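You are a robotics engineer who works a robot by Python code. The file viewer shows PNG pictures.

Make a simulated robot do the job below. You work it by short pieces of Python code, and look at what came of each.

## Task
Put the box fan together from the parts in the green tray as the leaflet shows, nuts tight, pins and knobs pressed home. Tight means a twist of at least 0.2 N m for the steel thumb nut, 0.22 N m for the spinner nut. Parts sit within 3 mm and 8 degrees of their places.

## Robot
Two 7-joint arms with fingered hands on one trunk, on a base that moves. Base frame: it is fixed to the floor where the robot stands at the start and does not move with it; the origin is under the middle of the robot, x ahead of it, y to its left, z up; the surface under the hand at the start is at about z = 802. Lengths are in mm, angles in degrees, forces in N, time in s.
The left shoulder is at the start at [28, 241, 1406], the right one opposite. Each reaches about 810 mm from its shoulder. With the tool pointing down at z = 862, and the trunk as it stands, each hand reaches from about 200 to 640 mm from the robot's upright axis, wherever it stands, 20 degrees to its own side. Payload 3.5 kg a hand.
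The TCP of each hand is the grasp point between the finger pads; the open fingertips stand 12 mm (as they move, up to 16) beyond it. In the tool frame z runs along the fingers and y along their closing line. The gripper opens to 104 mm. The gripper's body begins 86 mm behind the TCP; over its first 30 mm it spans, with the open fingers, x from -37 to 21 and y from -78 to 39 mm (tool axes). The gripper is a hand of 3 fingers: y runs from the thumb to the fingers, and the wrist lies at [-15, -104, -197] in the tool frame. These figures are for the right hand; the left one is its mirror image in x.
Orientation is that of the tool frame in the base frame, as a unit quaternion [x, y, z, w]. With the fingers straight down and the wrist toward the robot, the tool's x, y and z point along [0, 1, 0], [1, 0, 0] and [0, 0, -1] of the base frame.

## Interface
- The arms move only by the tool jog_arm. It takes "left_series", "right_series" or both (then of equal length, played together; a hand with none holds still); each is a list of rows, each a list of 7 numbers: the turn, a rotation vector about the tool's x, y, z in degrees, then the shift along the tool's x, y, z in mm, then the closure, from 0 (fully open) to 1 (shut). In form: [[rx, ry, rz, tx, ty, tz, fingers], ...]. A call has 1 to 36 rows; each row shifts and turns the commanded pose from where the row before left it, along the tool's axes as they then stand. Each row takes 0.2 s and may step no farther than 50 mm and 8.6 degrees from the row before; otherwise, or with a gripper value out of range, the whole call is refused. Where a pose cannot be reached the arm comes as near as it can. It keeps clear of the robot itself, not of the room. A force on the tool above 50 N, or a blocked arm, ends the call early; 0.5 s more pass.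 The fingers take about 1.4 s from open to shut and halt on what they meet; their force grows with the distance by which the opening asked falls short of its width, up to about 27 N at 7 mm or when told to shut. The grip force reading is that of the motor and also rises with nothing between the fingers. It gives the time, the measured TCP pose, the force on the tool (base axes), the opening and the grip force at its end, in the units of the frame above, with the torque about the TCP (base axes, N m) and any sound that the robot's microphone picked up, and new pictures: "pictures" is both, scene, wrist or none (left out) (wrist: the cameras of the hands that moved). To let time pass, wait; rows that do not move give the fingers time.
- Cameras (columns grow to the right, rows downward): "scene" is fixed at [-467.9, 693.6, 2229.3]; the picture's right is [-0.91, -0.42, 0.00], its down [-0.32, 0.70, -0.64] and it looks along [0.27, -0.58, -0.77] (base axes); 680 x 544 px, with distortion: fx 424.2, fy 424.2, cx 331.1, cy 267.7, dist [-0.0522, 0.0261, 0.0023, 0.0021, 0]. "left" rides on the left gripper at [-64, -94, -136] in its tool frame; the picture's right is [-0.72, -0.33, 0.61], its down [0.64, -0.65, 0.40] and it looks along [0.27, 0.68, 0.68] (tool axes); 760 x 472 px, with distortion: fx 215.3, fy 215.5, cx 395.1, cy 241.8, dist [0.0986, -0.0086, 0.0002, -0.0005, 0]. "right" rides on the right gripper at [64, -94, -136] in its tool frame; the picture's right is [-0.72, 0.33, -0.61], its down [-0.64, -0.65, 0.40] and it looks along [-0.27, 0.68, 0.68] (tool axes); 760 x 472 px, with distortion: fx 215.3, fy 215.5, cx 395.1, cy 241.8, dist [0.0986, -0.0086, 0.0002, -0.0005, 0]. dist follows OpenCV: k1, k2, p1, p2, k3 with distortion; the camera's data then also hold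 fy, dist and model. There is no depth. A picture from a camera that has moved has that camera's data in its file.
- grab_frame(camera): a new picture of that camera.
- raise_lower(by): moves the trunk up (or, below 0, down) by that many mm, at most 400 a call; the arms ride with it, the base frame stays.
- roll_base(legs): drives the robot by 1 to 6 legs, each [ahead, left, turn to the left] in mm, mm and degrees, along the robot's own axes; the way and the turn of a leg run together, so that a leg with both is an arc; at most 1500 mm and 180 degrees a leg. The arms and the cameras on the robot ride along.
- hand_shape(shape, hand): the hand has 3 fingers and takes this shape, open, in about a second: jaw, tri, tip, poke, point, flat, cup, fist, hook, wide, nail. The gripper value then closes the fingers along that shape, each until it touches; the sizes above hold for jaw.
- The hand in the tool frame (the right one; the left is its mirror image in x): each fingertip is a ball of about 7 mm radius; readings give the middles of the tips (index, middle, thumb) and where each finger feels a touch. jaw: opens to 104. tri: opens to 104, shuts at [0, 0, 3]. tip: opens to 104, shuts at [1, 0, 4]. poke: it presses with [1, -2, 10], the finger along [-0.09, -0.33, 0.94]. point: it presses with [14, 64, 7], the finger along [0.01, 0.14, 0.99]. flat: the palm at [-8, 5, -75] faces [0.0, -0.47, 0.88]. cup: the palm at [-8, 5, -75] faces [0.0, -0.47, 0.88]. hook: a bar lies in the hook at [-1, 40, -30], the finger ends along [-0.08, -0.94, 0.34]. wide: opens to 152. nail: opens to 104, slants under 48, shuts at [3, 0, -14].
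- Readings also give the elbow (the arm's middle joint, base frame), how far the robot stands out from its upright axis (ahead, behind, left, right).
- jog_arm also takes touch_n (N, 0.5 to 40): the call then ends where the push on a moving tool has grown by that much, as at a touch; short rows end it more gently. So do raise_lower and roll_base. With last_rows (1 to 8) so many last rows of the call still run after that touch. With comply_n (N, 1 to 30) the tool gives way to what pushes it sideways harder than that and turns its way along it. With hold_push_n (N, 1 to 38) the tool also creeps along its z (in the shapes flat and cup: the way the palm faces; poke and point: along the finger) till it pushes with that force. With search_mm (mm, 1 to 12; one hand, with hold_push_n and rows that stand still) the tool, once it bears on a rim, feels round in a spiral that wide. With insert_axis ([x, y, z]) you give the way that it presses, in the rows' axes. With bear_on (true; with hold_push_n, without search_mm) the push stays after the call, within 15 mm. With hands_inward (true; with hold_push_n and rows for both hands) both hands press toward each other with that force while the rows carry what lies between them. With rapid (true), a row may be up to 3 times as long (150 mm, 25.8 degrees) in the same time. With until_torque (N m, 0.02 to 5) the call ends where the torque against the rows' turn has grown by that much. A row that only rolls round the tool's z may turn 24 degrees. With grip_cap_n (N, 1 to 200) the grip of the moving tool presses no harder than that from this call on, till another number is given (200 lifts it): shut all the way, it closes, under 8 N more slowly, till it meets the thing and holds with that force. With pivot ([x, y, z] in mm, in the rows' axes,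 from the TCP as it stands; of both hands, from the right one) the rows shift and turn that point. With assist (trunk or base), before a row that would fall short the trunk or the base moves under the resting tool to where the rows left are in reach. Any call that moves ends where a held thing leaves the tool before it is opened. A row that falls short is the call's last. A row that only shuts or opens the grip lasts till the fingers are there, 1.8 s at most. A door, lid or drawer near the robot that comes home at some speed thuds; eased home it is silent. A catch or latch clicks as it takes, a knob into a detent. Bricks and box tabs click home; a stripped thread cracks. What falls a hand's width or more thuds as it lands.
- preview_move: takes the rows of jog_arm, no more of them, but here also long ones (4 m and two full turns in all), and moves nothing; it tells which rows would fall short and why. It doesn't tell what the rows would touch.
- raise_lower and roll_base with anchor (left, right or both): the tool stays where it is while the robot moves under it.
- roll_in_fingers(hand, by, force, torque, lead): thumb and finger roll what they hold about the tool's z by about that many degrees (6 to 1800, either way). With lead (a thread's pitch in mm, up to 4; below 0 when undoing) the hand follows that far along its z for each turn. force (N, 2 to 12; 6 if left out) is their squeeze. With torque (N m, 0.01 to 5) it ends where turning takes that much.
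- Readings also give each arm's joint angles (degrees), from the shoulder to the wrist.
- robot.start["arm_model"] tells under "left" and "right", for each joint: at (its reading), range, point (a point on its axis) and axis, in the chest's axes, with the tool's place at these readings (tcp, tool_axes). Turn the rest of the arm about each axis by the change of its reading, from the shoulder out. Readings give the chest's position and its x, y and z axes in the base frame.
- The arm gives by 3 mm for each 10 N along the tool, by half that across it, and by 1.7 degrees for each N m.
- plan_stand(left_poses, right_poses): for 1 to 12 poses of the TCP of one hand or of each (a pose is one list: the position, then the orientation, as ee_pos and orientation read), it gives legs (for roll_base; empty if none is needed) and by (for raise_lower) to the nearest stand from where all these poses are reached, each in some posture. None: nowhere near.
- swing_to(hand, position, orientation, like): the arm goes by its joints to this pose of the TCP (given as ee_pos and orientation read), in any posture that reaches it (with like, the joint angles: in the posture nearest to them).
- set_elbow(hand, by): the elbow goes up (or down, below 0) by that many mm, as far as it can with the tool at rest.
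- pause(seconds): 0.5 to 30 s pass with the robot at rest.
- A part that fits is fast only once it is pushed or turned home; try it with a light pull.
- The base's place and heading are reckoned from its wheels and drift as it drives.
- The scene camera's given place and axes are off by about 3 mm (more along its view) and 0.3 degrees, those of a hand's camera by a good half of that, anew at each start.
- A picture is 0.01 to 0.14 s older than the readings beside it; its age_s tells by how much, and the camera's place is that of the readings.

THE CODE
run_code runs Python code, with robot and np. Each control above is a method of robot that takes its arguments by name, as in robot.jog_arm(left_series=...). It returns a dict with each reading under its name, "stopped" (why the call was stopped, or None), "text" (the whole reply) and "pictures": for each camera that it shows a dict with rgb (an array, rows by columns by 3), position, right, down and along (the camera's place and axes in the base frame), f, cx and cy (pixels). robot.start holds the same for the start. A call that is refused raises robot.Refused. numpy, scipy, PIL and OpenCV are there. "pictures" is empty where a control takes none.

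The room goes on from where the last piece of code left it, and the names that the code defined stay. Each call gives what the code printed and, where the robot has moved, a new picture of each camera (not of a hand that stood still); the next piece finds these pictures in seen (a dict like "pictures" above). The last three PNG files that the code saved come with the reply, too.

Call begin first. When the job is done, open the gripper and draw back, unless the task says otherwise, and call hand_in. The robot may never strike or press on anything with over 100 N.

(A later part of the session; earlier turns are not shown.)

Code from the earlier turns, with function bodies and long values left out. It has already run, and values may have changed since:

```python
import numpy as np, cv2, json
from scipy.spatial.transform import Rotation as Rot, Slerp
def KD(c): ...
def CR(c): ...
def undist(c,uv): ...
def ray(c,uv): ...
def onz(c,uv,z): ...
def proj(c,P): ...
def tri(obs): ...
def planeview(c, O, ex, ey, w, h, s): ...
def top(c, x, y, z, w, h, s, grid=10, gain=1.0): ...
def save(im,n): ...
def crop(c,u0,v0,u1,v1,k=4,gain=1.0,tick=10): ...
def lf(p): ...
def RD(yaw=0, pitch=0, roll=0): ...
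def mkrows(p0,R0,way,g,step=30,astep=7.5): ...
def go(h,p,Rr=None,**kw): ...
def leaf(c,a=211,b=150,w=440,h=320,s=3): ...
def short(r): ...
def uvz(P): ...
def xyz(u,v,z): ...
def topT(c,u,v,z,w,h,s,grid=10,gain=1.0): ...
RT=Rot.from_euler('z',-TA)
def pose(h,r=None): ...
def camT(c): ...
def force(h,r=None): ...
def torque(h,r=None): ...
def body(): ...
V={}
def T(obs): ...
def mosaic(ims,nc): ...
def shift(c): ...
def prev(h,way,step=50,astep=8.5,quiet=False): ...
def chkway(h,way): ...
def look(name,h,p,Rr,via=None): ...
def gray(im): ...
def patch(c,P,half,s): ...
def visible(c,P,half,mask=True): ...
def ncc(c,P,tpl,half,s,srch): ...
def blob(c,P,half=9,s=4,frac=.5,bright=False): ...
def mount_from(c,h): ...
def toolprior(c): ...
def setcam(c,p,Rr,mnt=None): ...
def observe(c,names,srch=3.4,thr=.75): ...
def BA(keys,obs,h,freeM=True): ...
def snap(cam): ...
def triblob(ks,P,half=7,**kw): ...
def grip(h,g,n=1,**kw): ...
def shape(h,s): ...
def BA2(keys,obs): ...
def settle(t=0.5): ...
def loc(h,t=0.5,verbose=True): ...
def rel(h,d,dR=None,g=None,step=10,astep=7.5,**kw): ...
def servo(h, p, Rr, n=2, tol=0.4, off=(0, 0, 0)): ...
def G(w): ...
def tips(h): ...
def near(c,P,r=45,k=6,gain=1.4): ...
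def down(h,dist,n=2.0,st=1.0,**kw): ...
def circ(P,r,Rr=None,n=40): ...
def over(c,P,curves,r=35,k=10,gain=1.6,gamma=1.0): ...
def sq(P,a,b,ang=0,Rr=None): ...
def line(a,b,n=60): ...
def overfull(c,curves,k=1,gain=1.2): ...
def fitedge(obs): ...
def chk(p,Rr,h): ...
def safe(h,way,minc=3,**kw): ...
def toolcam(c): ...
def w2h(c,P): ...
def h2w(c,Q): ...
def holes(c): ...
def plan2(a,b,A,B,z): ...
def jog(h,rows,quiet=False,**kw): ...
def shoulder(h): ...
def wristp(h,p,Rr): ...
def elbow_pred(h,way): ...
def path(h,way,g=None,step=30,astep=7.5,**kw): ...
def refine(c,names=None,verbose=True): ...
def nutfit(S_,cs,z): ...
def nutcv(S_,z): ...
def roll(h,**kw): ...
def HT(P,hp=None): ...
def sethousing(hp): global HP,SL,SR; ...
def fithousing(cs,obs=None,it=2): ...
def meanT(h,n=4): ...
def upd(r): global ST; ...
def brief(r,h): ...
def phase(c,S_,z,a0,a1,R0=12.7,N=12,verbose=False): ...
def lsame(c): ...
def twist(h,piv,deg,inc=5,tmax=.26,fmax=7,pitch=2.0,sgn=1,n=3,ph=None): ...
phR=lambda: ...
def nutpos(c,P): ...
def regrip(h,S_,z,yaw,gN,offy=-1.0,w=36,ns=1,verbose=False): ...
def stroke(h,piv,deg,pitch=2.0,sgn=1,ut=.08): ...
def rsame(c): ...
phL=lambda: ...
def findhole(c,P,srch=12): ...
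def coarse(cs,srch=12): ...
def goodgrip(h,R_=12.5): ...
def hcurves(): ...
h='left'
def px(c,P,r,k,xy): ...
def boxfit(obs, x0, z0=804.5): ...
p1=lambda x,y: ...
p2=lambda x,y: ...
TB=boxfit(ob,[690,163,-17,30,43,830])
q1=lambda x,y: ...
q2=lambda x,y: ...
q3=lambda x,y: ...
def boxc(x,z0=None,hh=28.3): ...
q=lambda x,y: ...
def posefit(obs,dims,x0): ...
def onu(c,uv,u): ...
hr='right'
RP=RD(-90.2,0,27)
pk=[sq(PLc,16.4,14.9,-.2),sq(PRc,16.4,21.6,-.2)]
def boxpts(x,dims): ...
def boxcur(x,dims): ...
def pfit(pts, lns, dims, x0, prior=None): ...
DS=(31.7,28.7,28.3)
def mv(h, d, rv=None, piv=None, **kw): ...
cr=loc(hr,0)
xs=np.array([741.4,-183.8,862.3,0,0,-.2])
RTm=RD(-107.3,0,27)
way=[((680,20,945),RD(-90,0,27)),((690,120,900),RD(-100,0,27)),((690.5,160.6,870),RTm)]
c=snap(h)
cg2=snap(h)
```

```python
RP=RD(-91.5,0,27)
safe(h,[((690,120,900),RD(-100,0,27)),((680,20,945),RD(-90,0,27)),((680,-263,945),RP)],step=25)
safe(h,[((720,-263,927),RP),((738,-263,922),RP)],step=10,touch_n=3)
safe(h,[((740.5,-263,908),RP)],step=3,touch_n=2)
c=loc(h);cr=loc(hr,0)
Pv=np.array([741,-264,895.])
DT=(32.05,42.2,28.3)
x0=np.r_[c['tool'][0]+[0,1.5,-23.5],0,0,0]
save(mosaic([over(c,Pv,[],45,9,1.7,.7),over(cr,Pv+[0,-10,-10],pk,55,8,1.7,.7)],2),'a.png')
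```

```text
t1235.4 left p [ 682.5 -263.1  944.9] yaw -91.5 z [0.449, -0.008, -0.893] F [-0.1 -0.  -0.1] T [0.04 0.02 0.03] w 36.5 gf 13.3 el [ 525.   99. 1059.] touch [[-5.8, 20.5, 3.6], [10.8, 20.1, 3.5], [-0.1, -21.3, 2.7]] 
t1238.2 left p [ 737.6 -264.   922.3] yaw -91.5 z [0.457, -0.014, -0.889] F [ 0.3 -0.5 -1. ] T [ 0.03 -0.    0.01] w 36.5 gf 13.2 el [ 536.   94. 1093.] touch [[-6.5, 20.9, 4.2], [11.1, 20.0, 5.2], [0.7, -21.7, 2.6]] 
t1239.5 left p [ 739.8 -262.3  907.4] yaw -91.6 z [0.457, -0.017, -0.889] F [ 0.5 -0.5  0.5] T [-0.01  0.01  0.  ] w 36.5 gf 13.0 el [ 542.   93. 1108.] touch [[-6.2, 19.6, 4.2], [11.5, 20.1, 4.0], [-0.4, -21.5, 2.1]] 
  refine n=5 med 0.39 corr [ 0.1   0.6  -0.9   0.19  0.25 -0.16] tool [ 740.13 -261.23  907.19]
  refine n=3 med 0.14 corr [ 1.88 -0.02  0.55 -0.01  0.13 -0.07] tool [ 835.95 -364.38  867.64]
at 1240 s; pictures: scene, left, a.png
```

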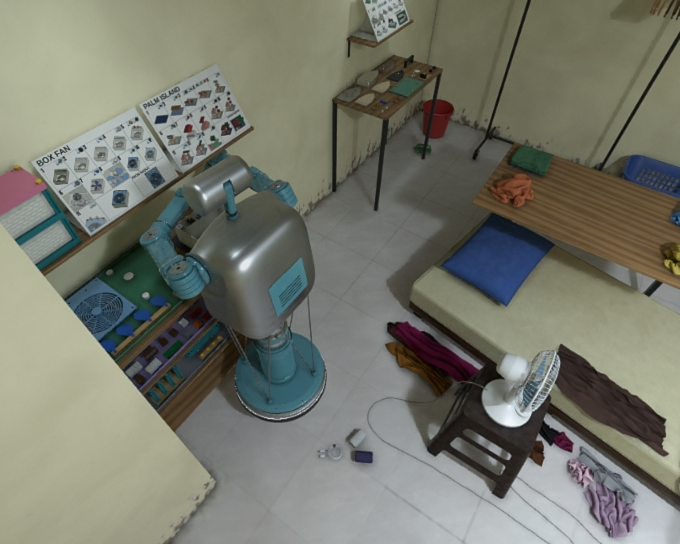

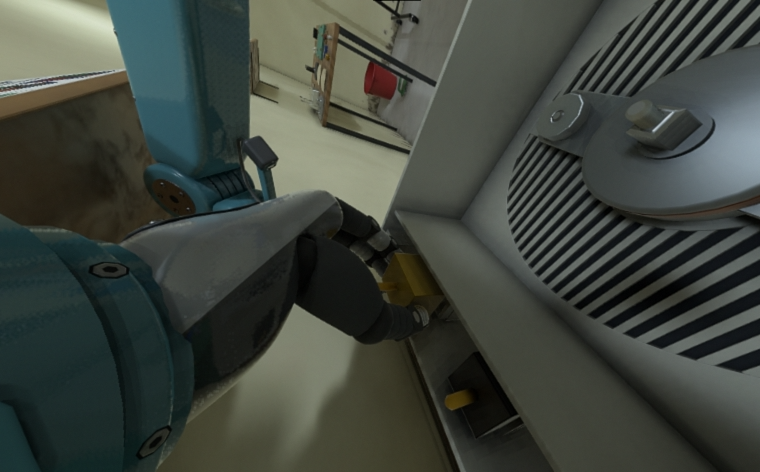

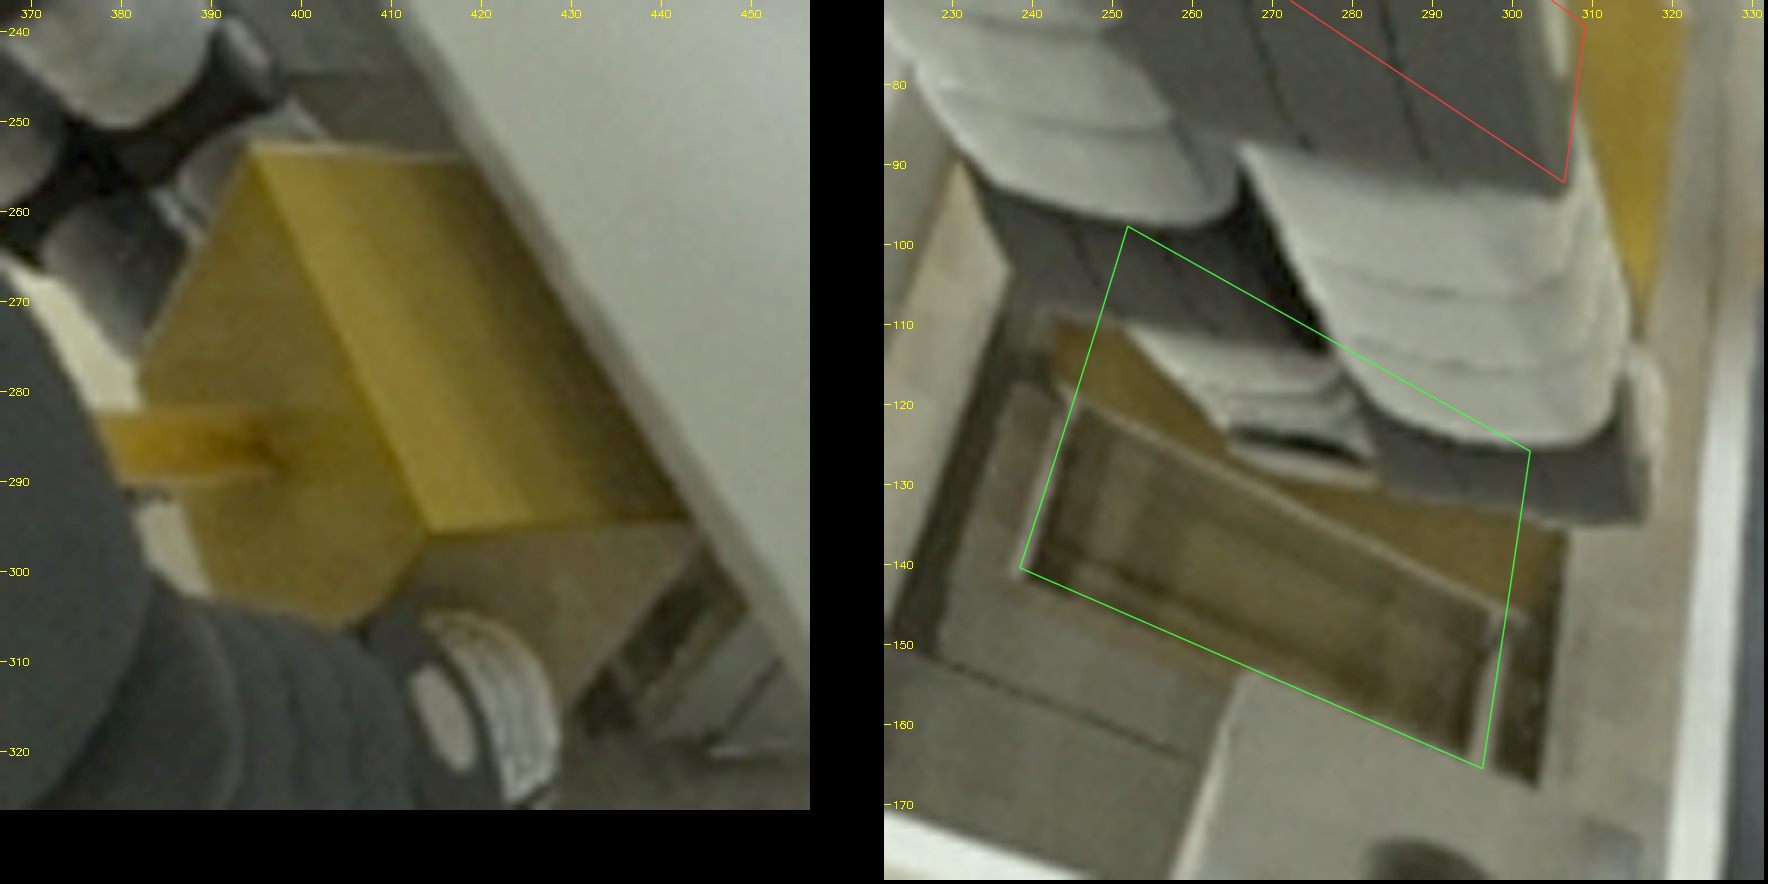

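```python
pts=[(c,(-1,-1,1),(394.3,252.6)),(c,(-1,1,1),(414,295.6)),(c,(1,-1,1),(381.7,278)),(cr,(-1,-1,0),(241.7,117.3)),(cr,(1,-1,0),(302.3,147))]
lns=[(c,(-1,1,1),(-1,1,0),(442,294.4)),(c,(-1,-1,1),(-1,-1,0),(418,253.7)),(c,(-1,1,0),(1,1,0),(443,297.5)),(c,(-1,1,0),(1,1,0),(429,314.5))]
x=pfit(pts,lns,DT,x0)
save(mosaic([over(c,Pv,boxcur(x,DT),45,9,1.7,.7),over(cr,Pv+[0,-10,-10],boxcur(x,DT)[:1],55,8,1.7,.7)],2),'a.png')
save(top(cr,740,-225,870.2,150,70,8,10,1.6),'b.png')
```

```text
bottom centre [ 741.08 -260.32  884.47] rot [ 0.37 -1.06 -1.72] rms 0.41
at 1240 s; pictures: a.png, b.png
```

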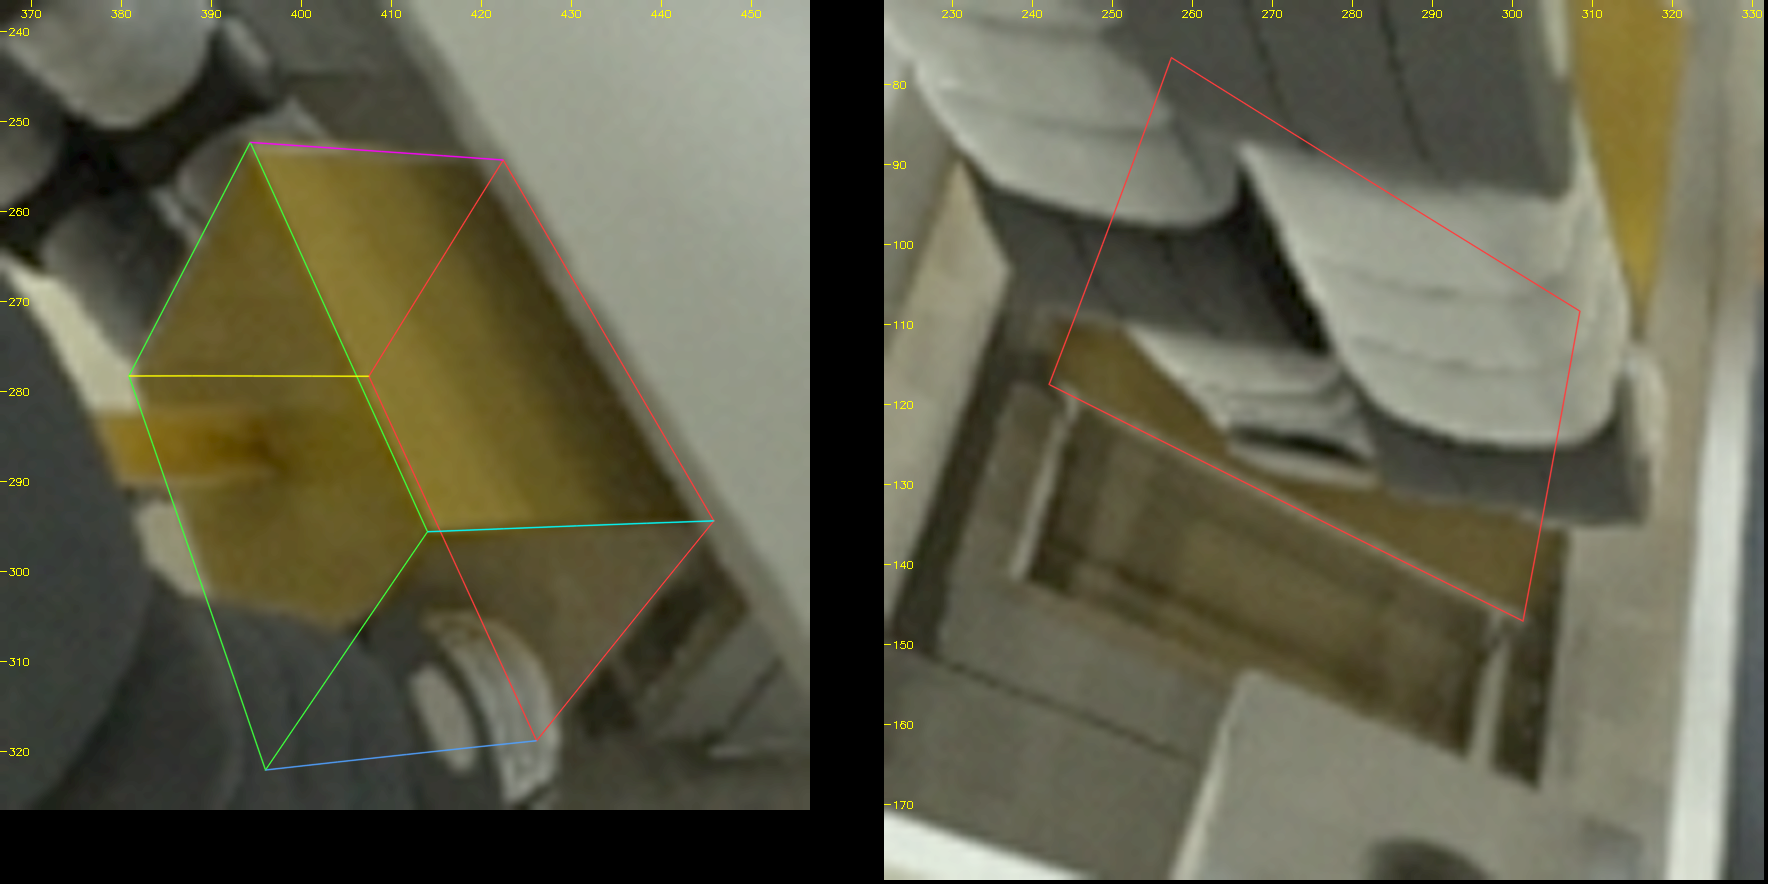

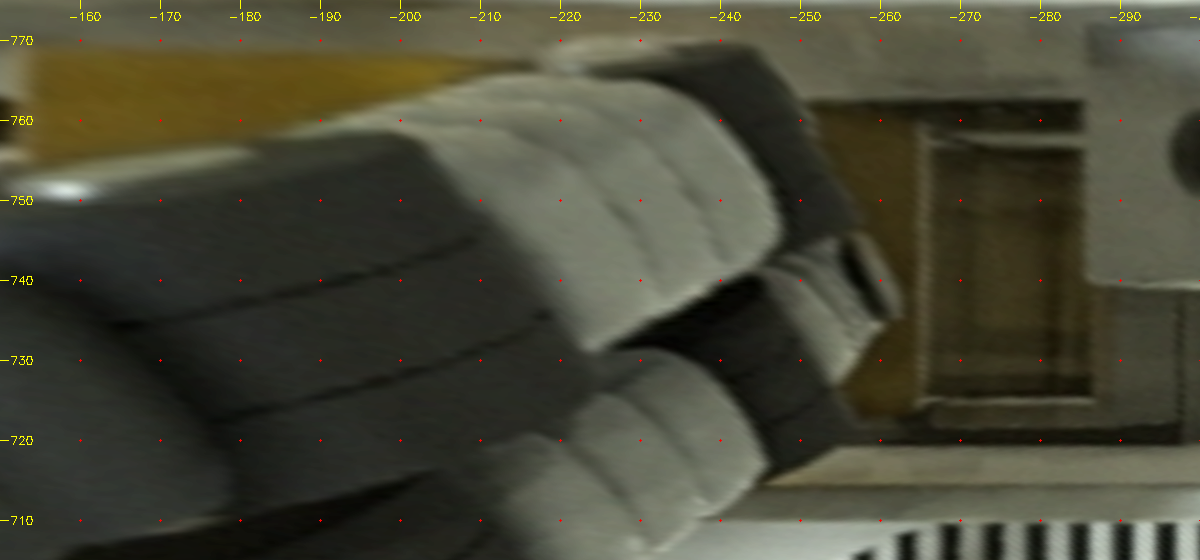

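```python
tg=np.array([741.5,-264.3,873])
mv(h,tg-x[:3],[-.3,.7,1.3],x[:3],step=3,touch_n=2)
cold=c
c=loc(h);cr=loc(hr,0)
def carry(x,c0,c1):
    (p0,R0),(p1,R1)=c0['tool'],c1['tool'];dR=R1*R0.inv()
    return np.r_[p1+dR.apply(x[:3]-p0),np.degrees((dR*Rot.from_rotvec(np.radians(x[3:]))).as_rotvec())]
x=carry(x,cold,c);print(x)
save(mosaic([over(c,Pv,boxcur(x,DT),45,9,1.7,.7),over(cr,Pv+[0,-15,-20],boxcur(x,DT)[:1]+pk[1:],45,9,1.7,.7)],2),'a.png')
```

```text
t1241.4 left p [ 740.3 -268.1  896.4] yaw -89.9 z [0.44, -0.002, -0.898] F [-0.3  0.3 -0.6] T [ 0.02 -0.01  0.01] w 36.5 gf 12.6 el [ 538.   83. 1097.] touch [[-6.2, 20.1, 4.1], [10.7, 20.4, 4.4], [0.3, -21.9, 2.6]] 
  refine n=4 med 0.18 corr [ 0.3   1.13 -0.54  0.06  0.06 -0.01] tool [ 740.73 -265.92  896.09]
  refine n=2 med 0.24 corr [ 1.68 -0.03  0.46  0.03  0.12 -0.1 ] tool [ 835.75 -364.54  867.45]
[ 741.15 -265.04  873.36    0.25    0.24   -0.31]
at 1242 s; pictures: scene, left, a.png
```

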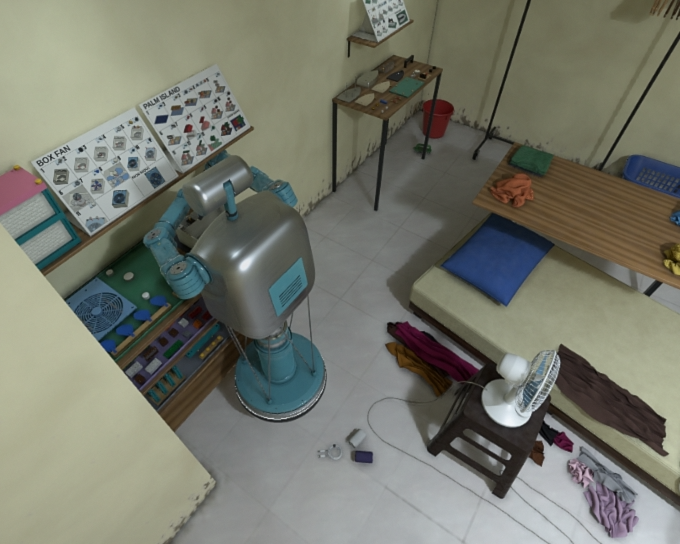

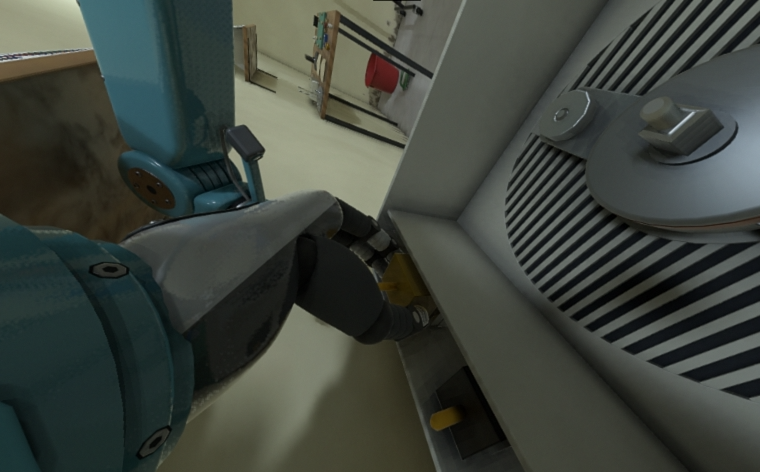

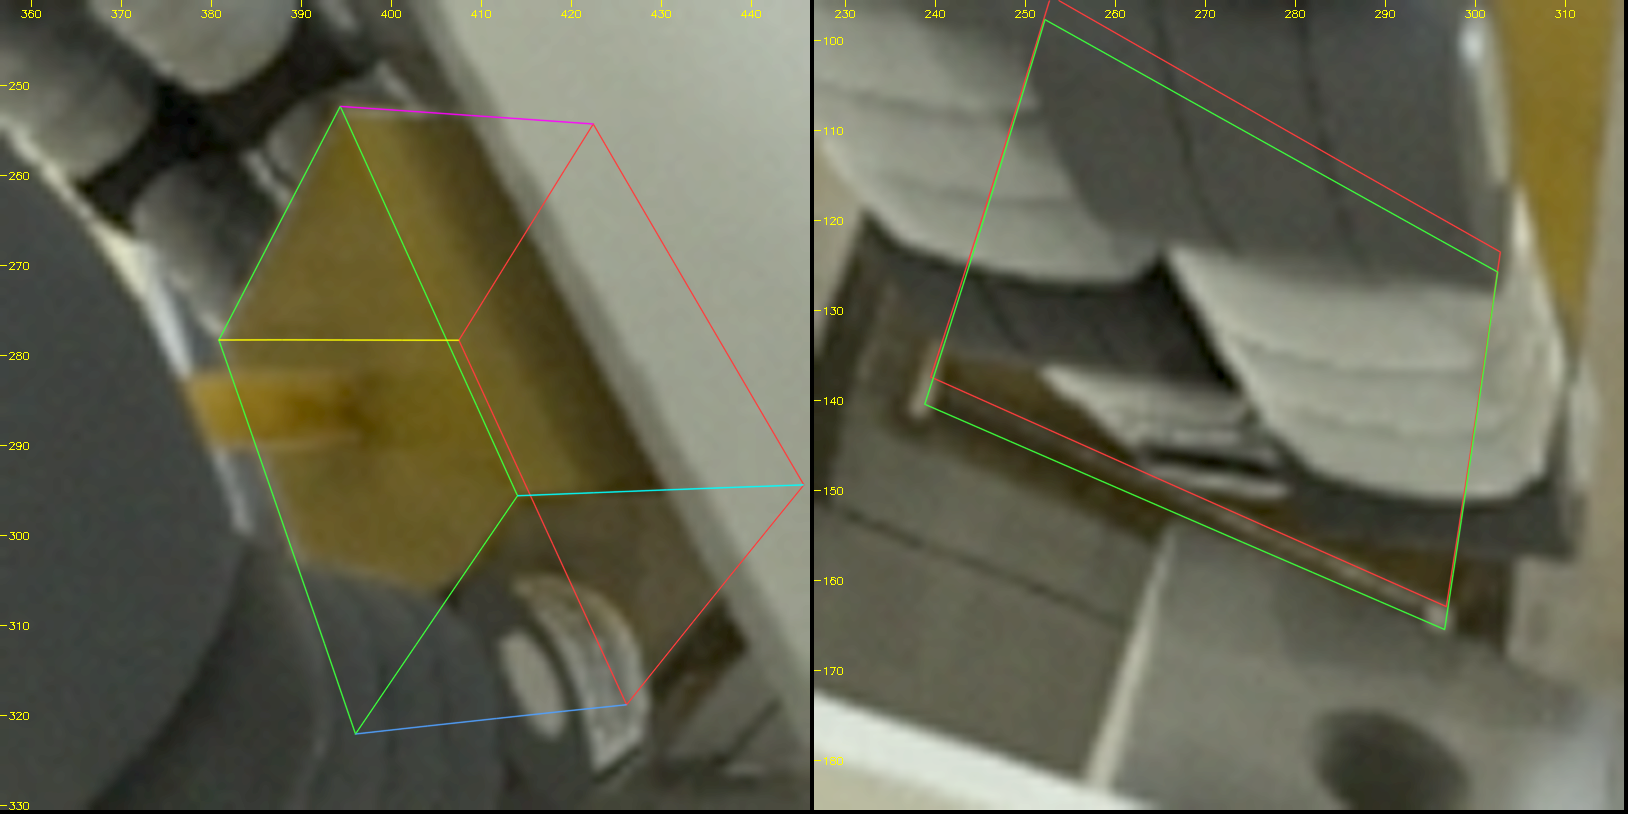

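```python
rel(h,[0,.5,0],quiet=True)
down(h,14,2.0,.75)
cold=c;c=loc(h);cr=loc(hr,0);x=carry(x,cold,c);print(x)
save(mosaic([over(c,Pv,boxcur(x,DT),45,9,1.7,.7),over(cr,Pv+[0,-15,-20],pk[1:],45,9,1.7,.7)],2),'a.png')
```

```text
t1245.0 left p [ 740.7 -266.2  890.7] yaw -89.9 z [0.441, -0.007, -0.897] F [ 1.3  0.3 -0.5] T [-0.12 -0.02  0.  ] w 35.7 gf 13.3 el [ 535.   85. 1094.] touch [[-5.6, 19.7, 3.9], [10.1, 20.3, 3.4], [-2.0, -21.9, 3.6]] STOP:stopped in row 11 (left hand): the force on the tool changed by as much as was asked; the commanded pose now l
  refine n=4 med 0.15 corr [ 0.61  1.01 -0.5   0.05  0.09  0.04] tool [ 740.95 -264.92  890.46]
  refine n=2 med 0.05 corr [ 1.94  0.15  0.13 -0.02  0.02  0.12] tool [ 835.94 -364.27  867.19]
[ 741.4  -264.13  867.72    0.01    0.18   -0.35]
at 1246 s; pictures: scene, left, a.png
```

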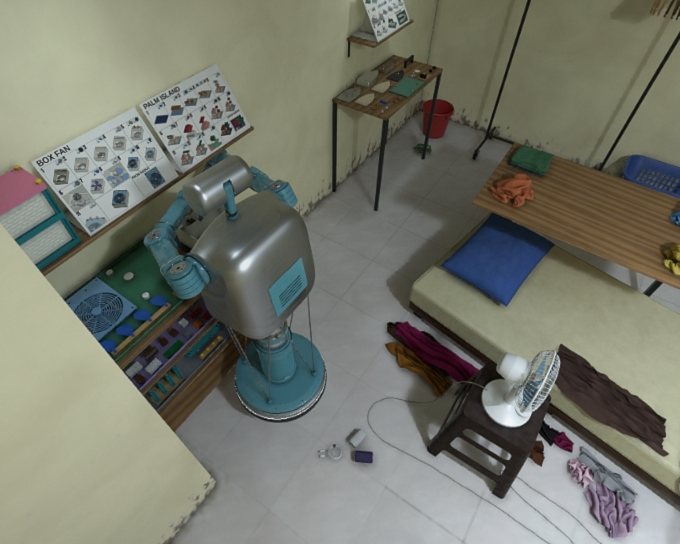

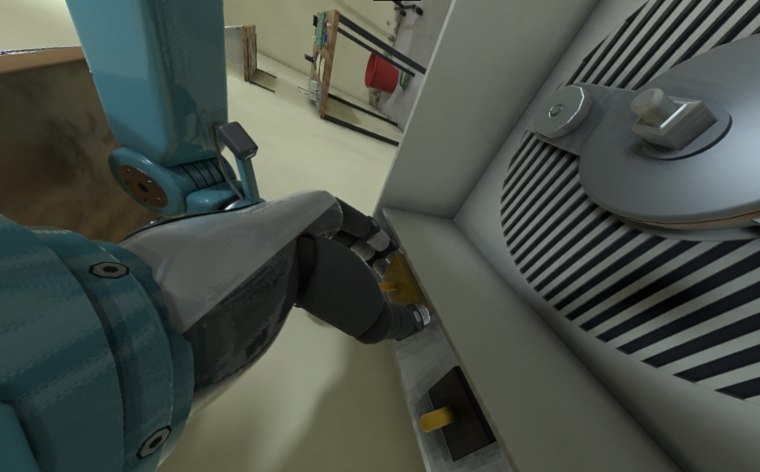

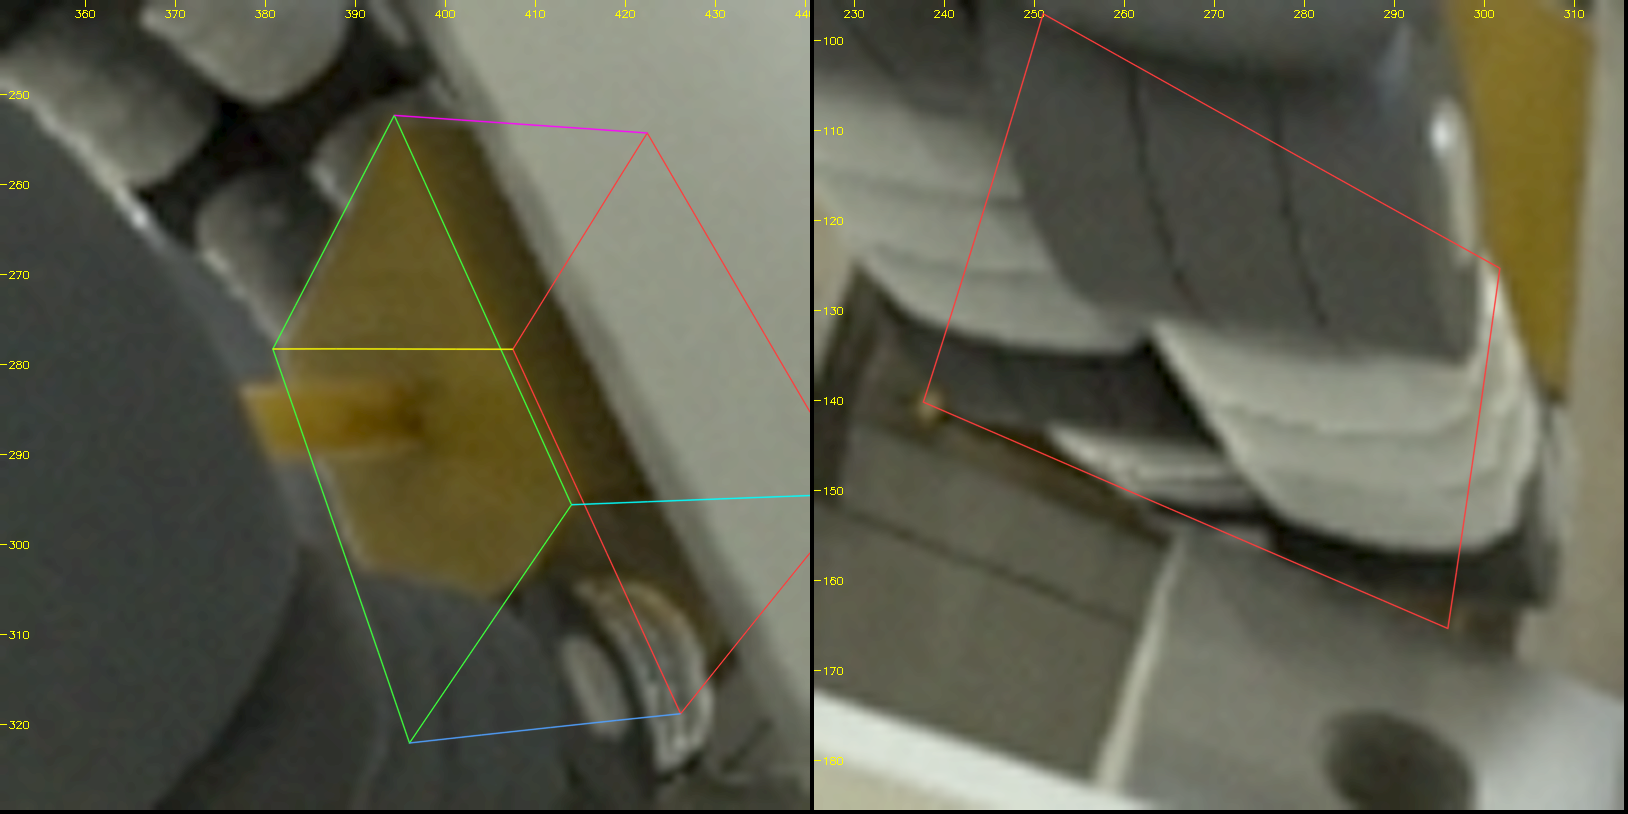

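```python
def FT(h,n=4):
    Fs=[];Ts=[]
    for i in range(n):
        r=upd(robot.pause(seconds=.5));Fs.append(RT.apply(r[h+'_mean force']));Ts.append(torque(h,r))
    F,T=np.mean(Fs,0),np.mean(Ts,0);print('F',np.round(F,2),'T',np.round(T,3),'p',np.round(pose(h)[0],1),r.get(h+'_touch'));return F,T
FT(h,5);tips(h)
rel(h,[0,0,-1],quiet=True);FT(h,5);tips(h)
```

```text
F [-0.2   0.2  -0.24] T [-0.01  0.01 -0.01] p [ 740.7 -266.3  890.7] [[-6.3, 20.1, 4.8], [11.2, 20.0, 4.8], [0.2, -22.1, 3.4]]
  tips [[-5.0, 24.9, 3.6], [11.2, 25.2, 4.3], [0.9, -27.1, 2.6]]
F [0.39 0.61 1.72] T [-0.12 -0.02  0.03] p [ 740.8 -266.3  890.4] [[-6.2, 20.2, 3.4], [10.9, 20.0, 4.9], [-0.2, -22.3, 3.3]]
  tips [[-5.0, 24.9, 3.6], [11.2, 25.2, 4.3], [0.9, -27.1, 2.6]]
at 1251 s; pictures: scene
```

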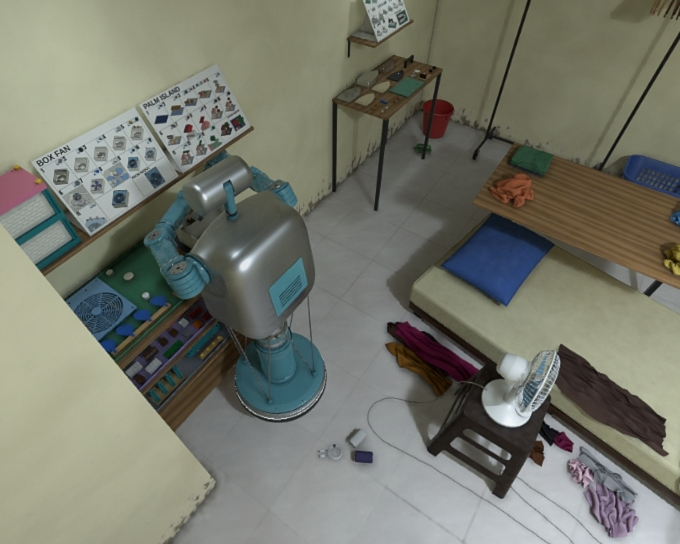

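```python
rel(h,[0,0,1.2],quiet=True)
grip(h,G(46),2);FT(h,2)
safe(h,[((739,-265,908),RP),((725,-262,928),RP),((690,-240,945),RP)],step=6,touch_n=4)
c=loc(h);cr=loc(hr,0)
xt=np.array([741.4,-264.2,862.6,0,0,-.2])
save(mosaic([over(c,[741,-264,890],boxcur(xt,DT)[1:2],35,11,2.0,.6),over(cr,[741,-264,885],boxcur(xt,DT)[1:2]+pk,60,7,1.6,.7)],2),'a.png')
```

```text
t1252.8 left p [ 741.8 -266.3  892.4] yaw -89.8 z [0.441, -0.005, -0.898] F [-0.3  0.8  0.7] T [-0.06 -0.02  0.01] w 45.9 gf 0.1 el [ 536.   87. 1097.] touch [None, [8.8, 44.8, 0.4], None] 
F [0.47 1.6  2.14] T [-0.12 -0.01  0.06] p [ 742.  -266.4  892.8] [None, [7.7, 44.5, -0.2], None]
t1257.6 left p [ 691.2 -239.9  943.7] yaw -91.8 z [0.454, -0.018, -0.891] F [ 1.2 -0.1 -0.4] T [ 0.02 -0.03  0.01] w 45.7 gf 0.1 el [ 555.  136. 1128.]  
  refine n=7 med 0.27 corr [ 0.08 -0.04 -1.21  0.01 -0.08  0.22] tool [ 690.78 -239.75  942.03]
  refine n=3 med 0.29 corr [1.72 0.11 0.26 0.02 0.09 0.01] tool [ 835.74 -364.41  867.31]
at 1258 s; pictures: scene, left, a.png
```

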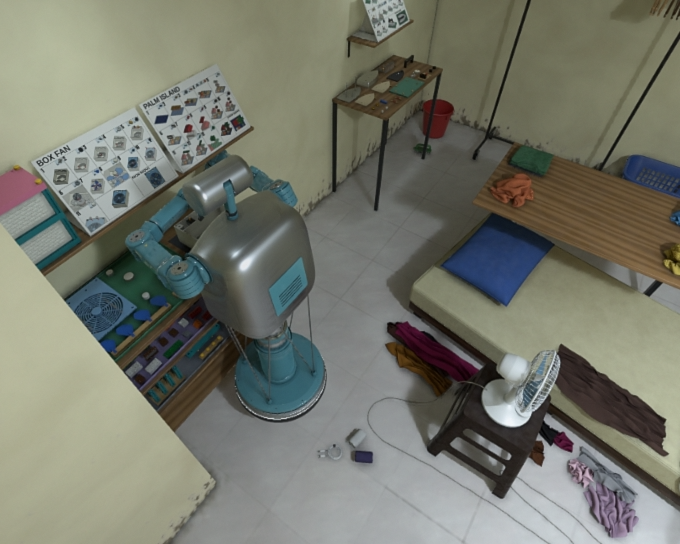

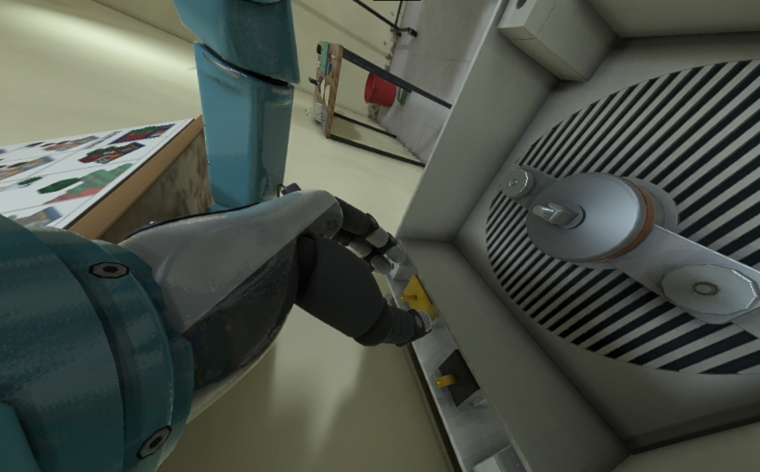

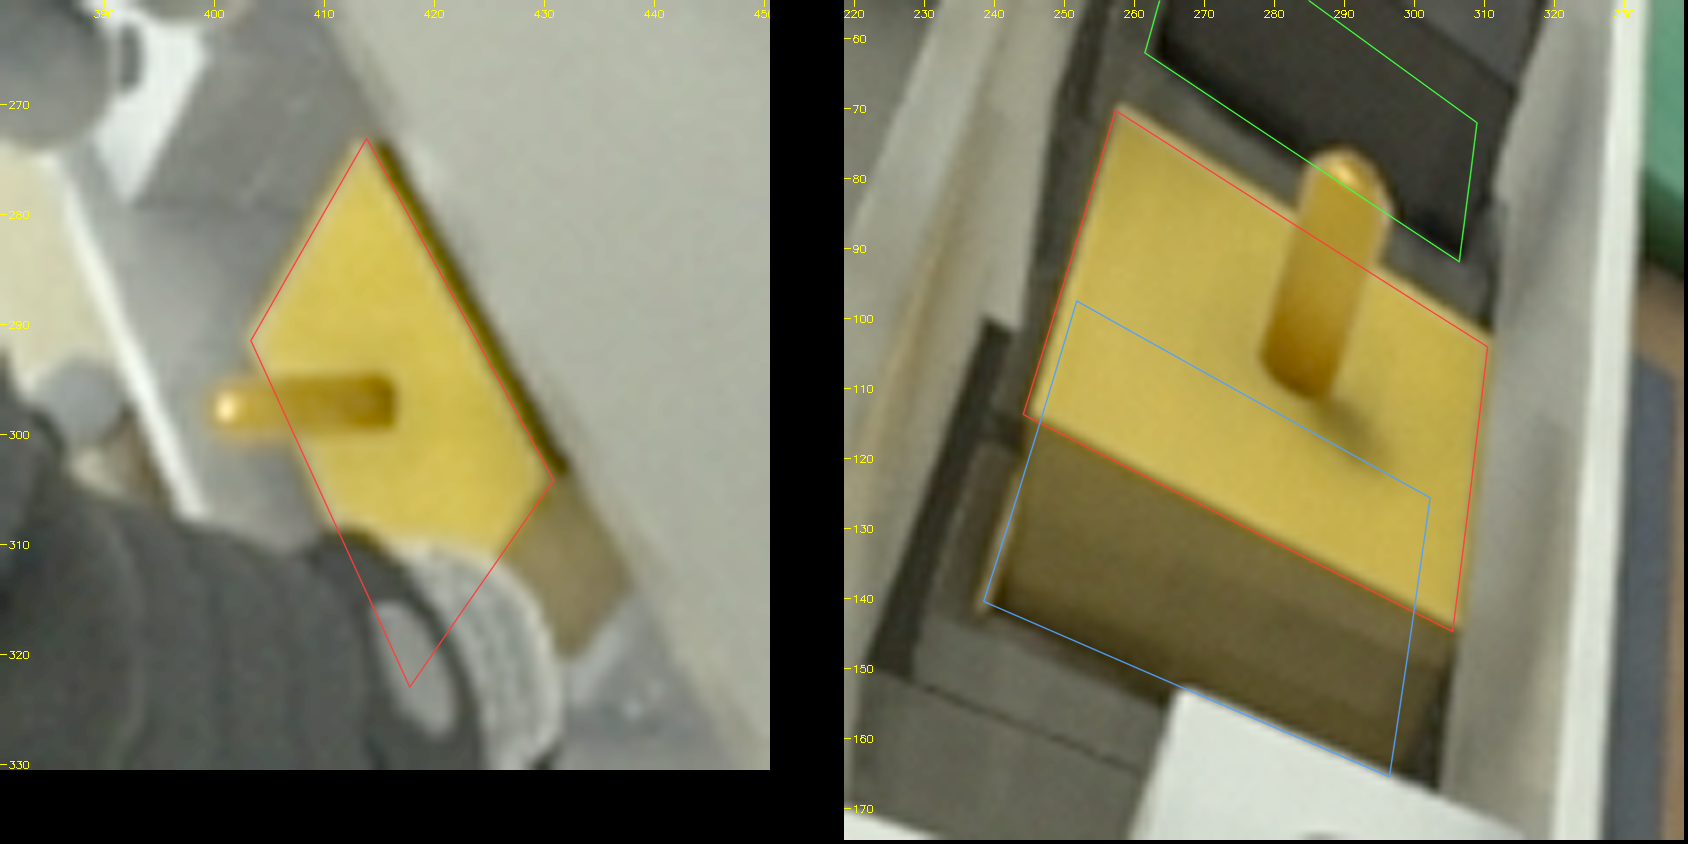

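```python
safe(hr,[((770,-405,866),RD(50)),((680,-415,868),RD(40))],step=15,touch_n=8)
safe(hr,[((630,-420,950),RD(25))])
save(mosaic([cv2.resize(V[k]['rgb'],None,fx=.7,fy=.7,interpolation=cv2.INTER_AREA) for k in ['l1','l2','l3','l4','l5','l6','l7','l8','l9']],3),'a.png')
```

```text
t1265.4 right p [ 680.  -415.8  868. ] yaw 40.2 z [0.003, -0.003, -1.0] F [ 0.   0.4 -0.6] T [ 0.01 -0.02 -0.01] w 31.1 gf 0.0 el [ 337. -540. 1017.]  
t1266.7 right p [ 629.5 -418.4  951.2] yaw 24.7 z [-0.004, 0.0, -1.0] F [-0.1  0.3 -0.7] T [-0.   -0.05 -0.02] w 31.1 gf 0.1 el [ 295. -572. 1052.]
at 1267 s; pictures: scene, right, a.png
```

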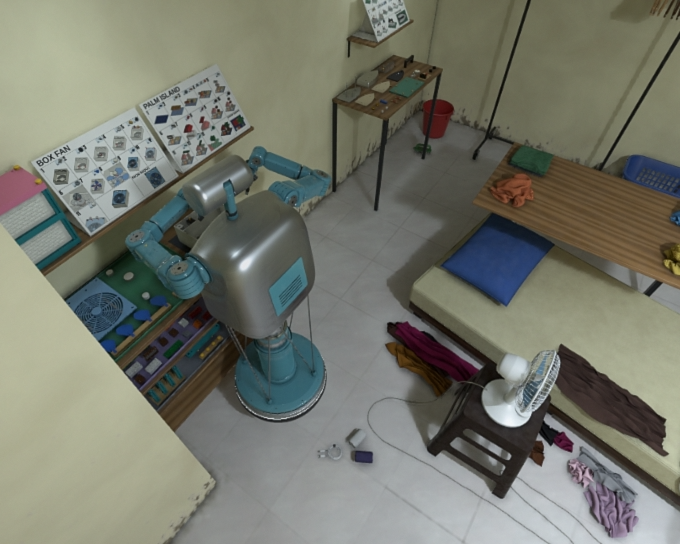

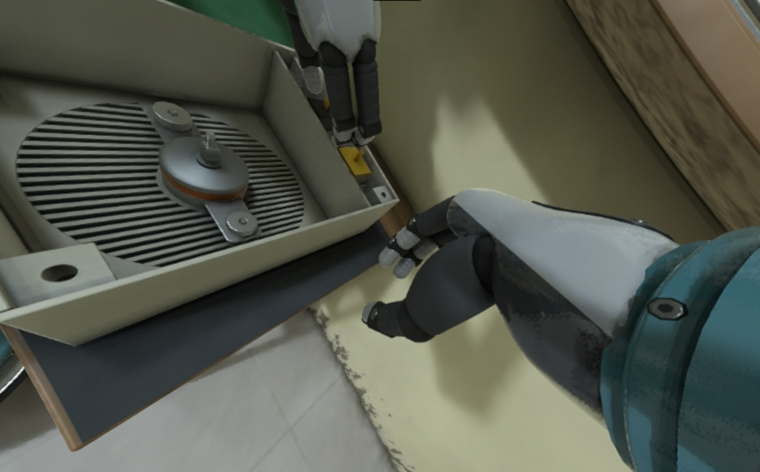

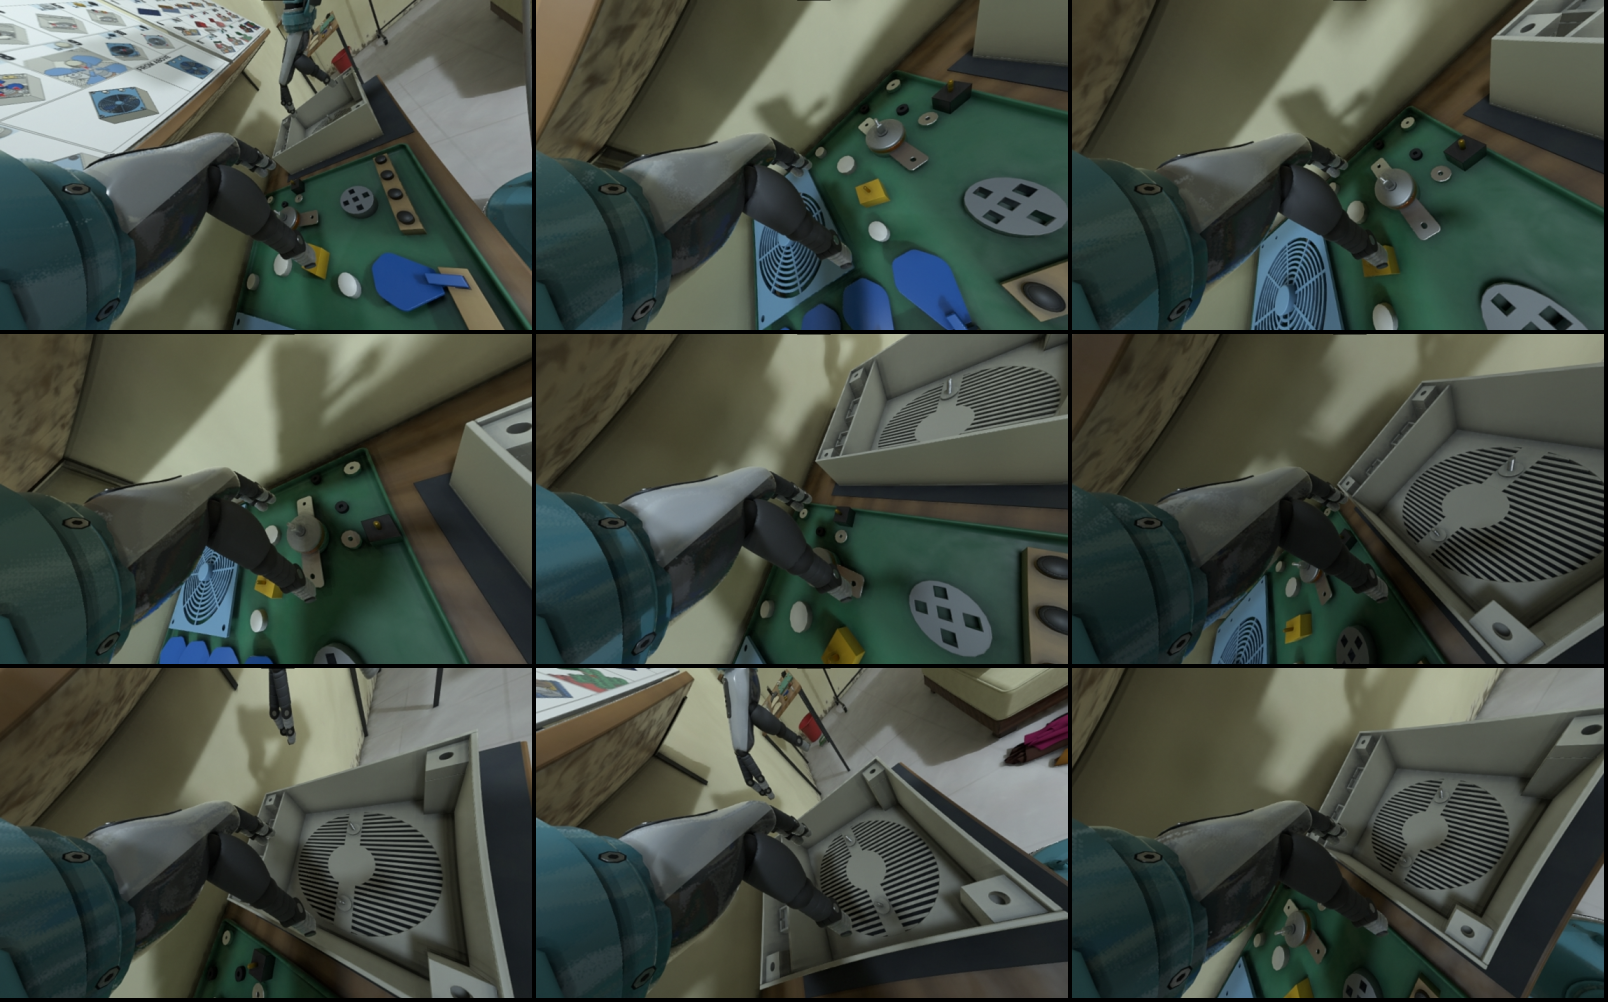

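```python
import os,glob
print([(f,os.path.getsize(f)//1000) for f in glob.glob('*.png')])
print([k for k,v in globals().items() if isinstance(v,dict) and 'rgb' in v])
save(mosaic([cv2.resize(V[k]['rgb'],None,fx=.5,fy=.5,interpolation=cv2.INTER_AREA) for k in ['h1','h2','h3','h4','h5','h6','h7','h8','h9','t1','t2','t3']],4),'a.png')
```

```text
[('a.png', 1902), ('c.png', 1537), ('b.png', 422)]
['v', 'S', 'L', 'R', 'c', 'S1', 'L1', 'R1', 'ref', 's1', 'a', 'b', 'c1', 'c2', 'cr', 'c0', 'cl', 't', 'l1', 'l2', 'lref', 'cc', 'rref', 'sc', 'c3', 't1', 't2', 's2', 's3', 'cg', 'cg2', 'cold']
at 1267 s; pictures: a.png
```

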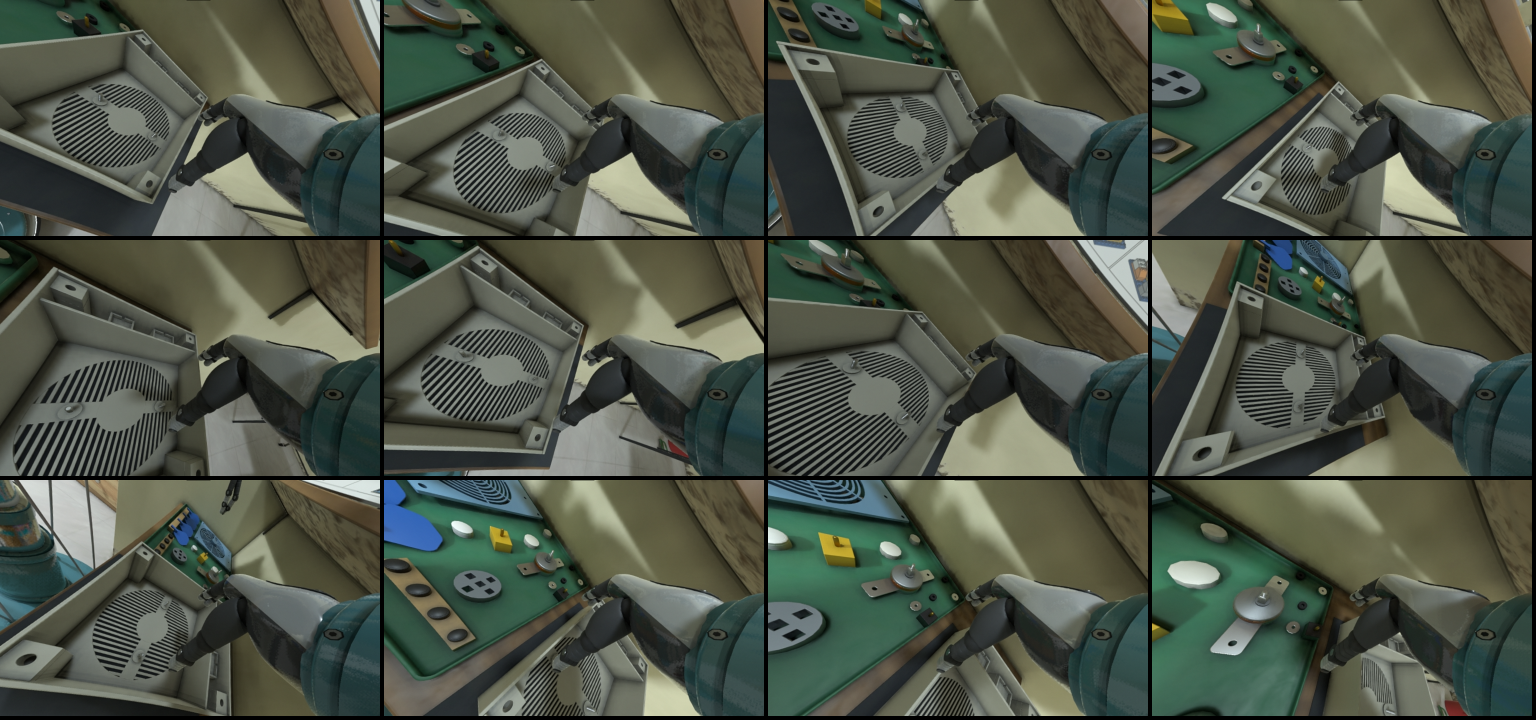

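```python
save(mosaic([cv2.resize(globals()[k]['rgb'],(608,378),interpolation=cv2.INTER_AREA) for k in ['L','R','L1','R1','ref','v']],3),'a.png')
```

```text
at 1267 s; pictures: a.png
```

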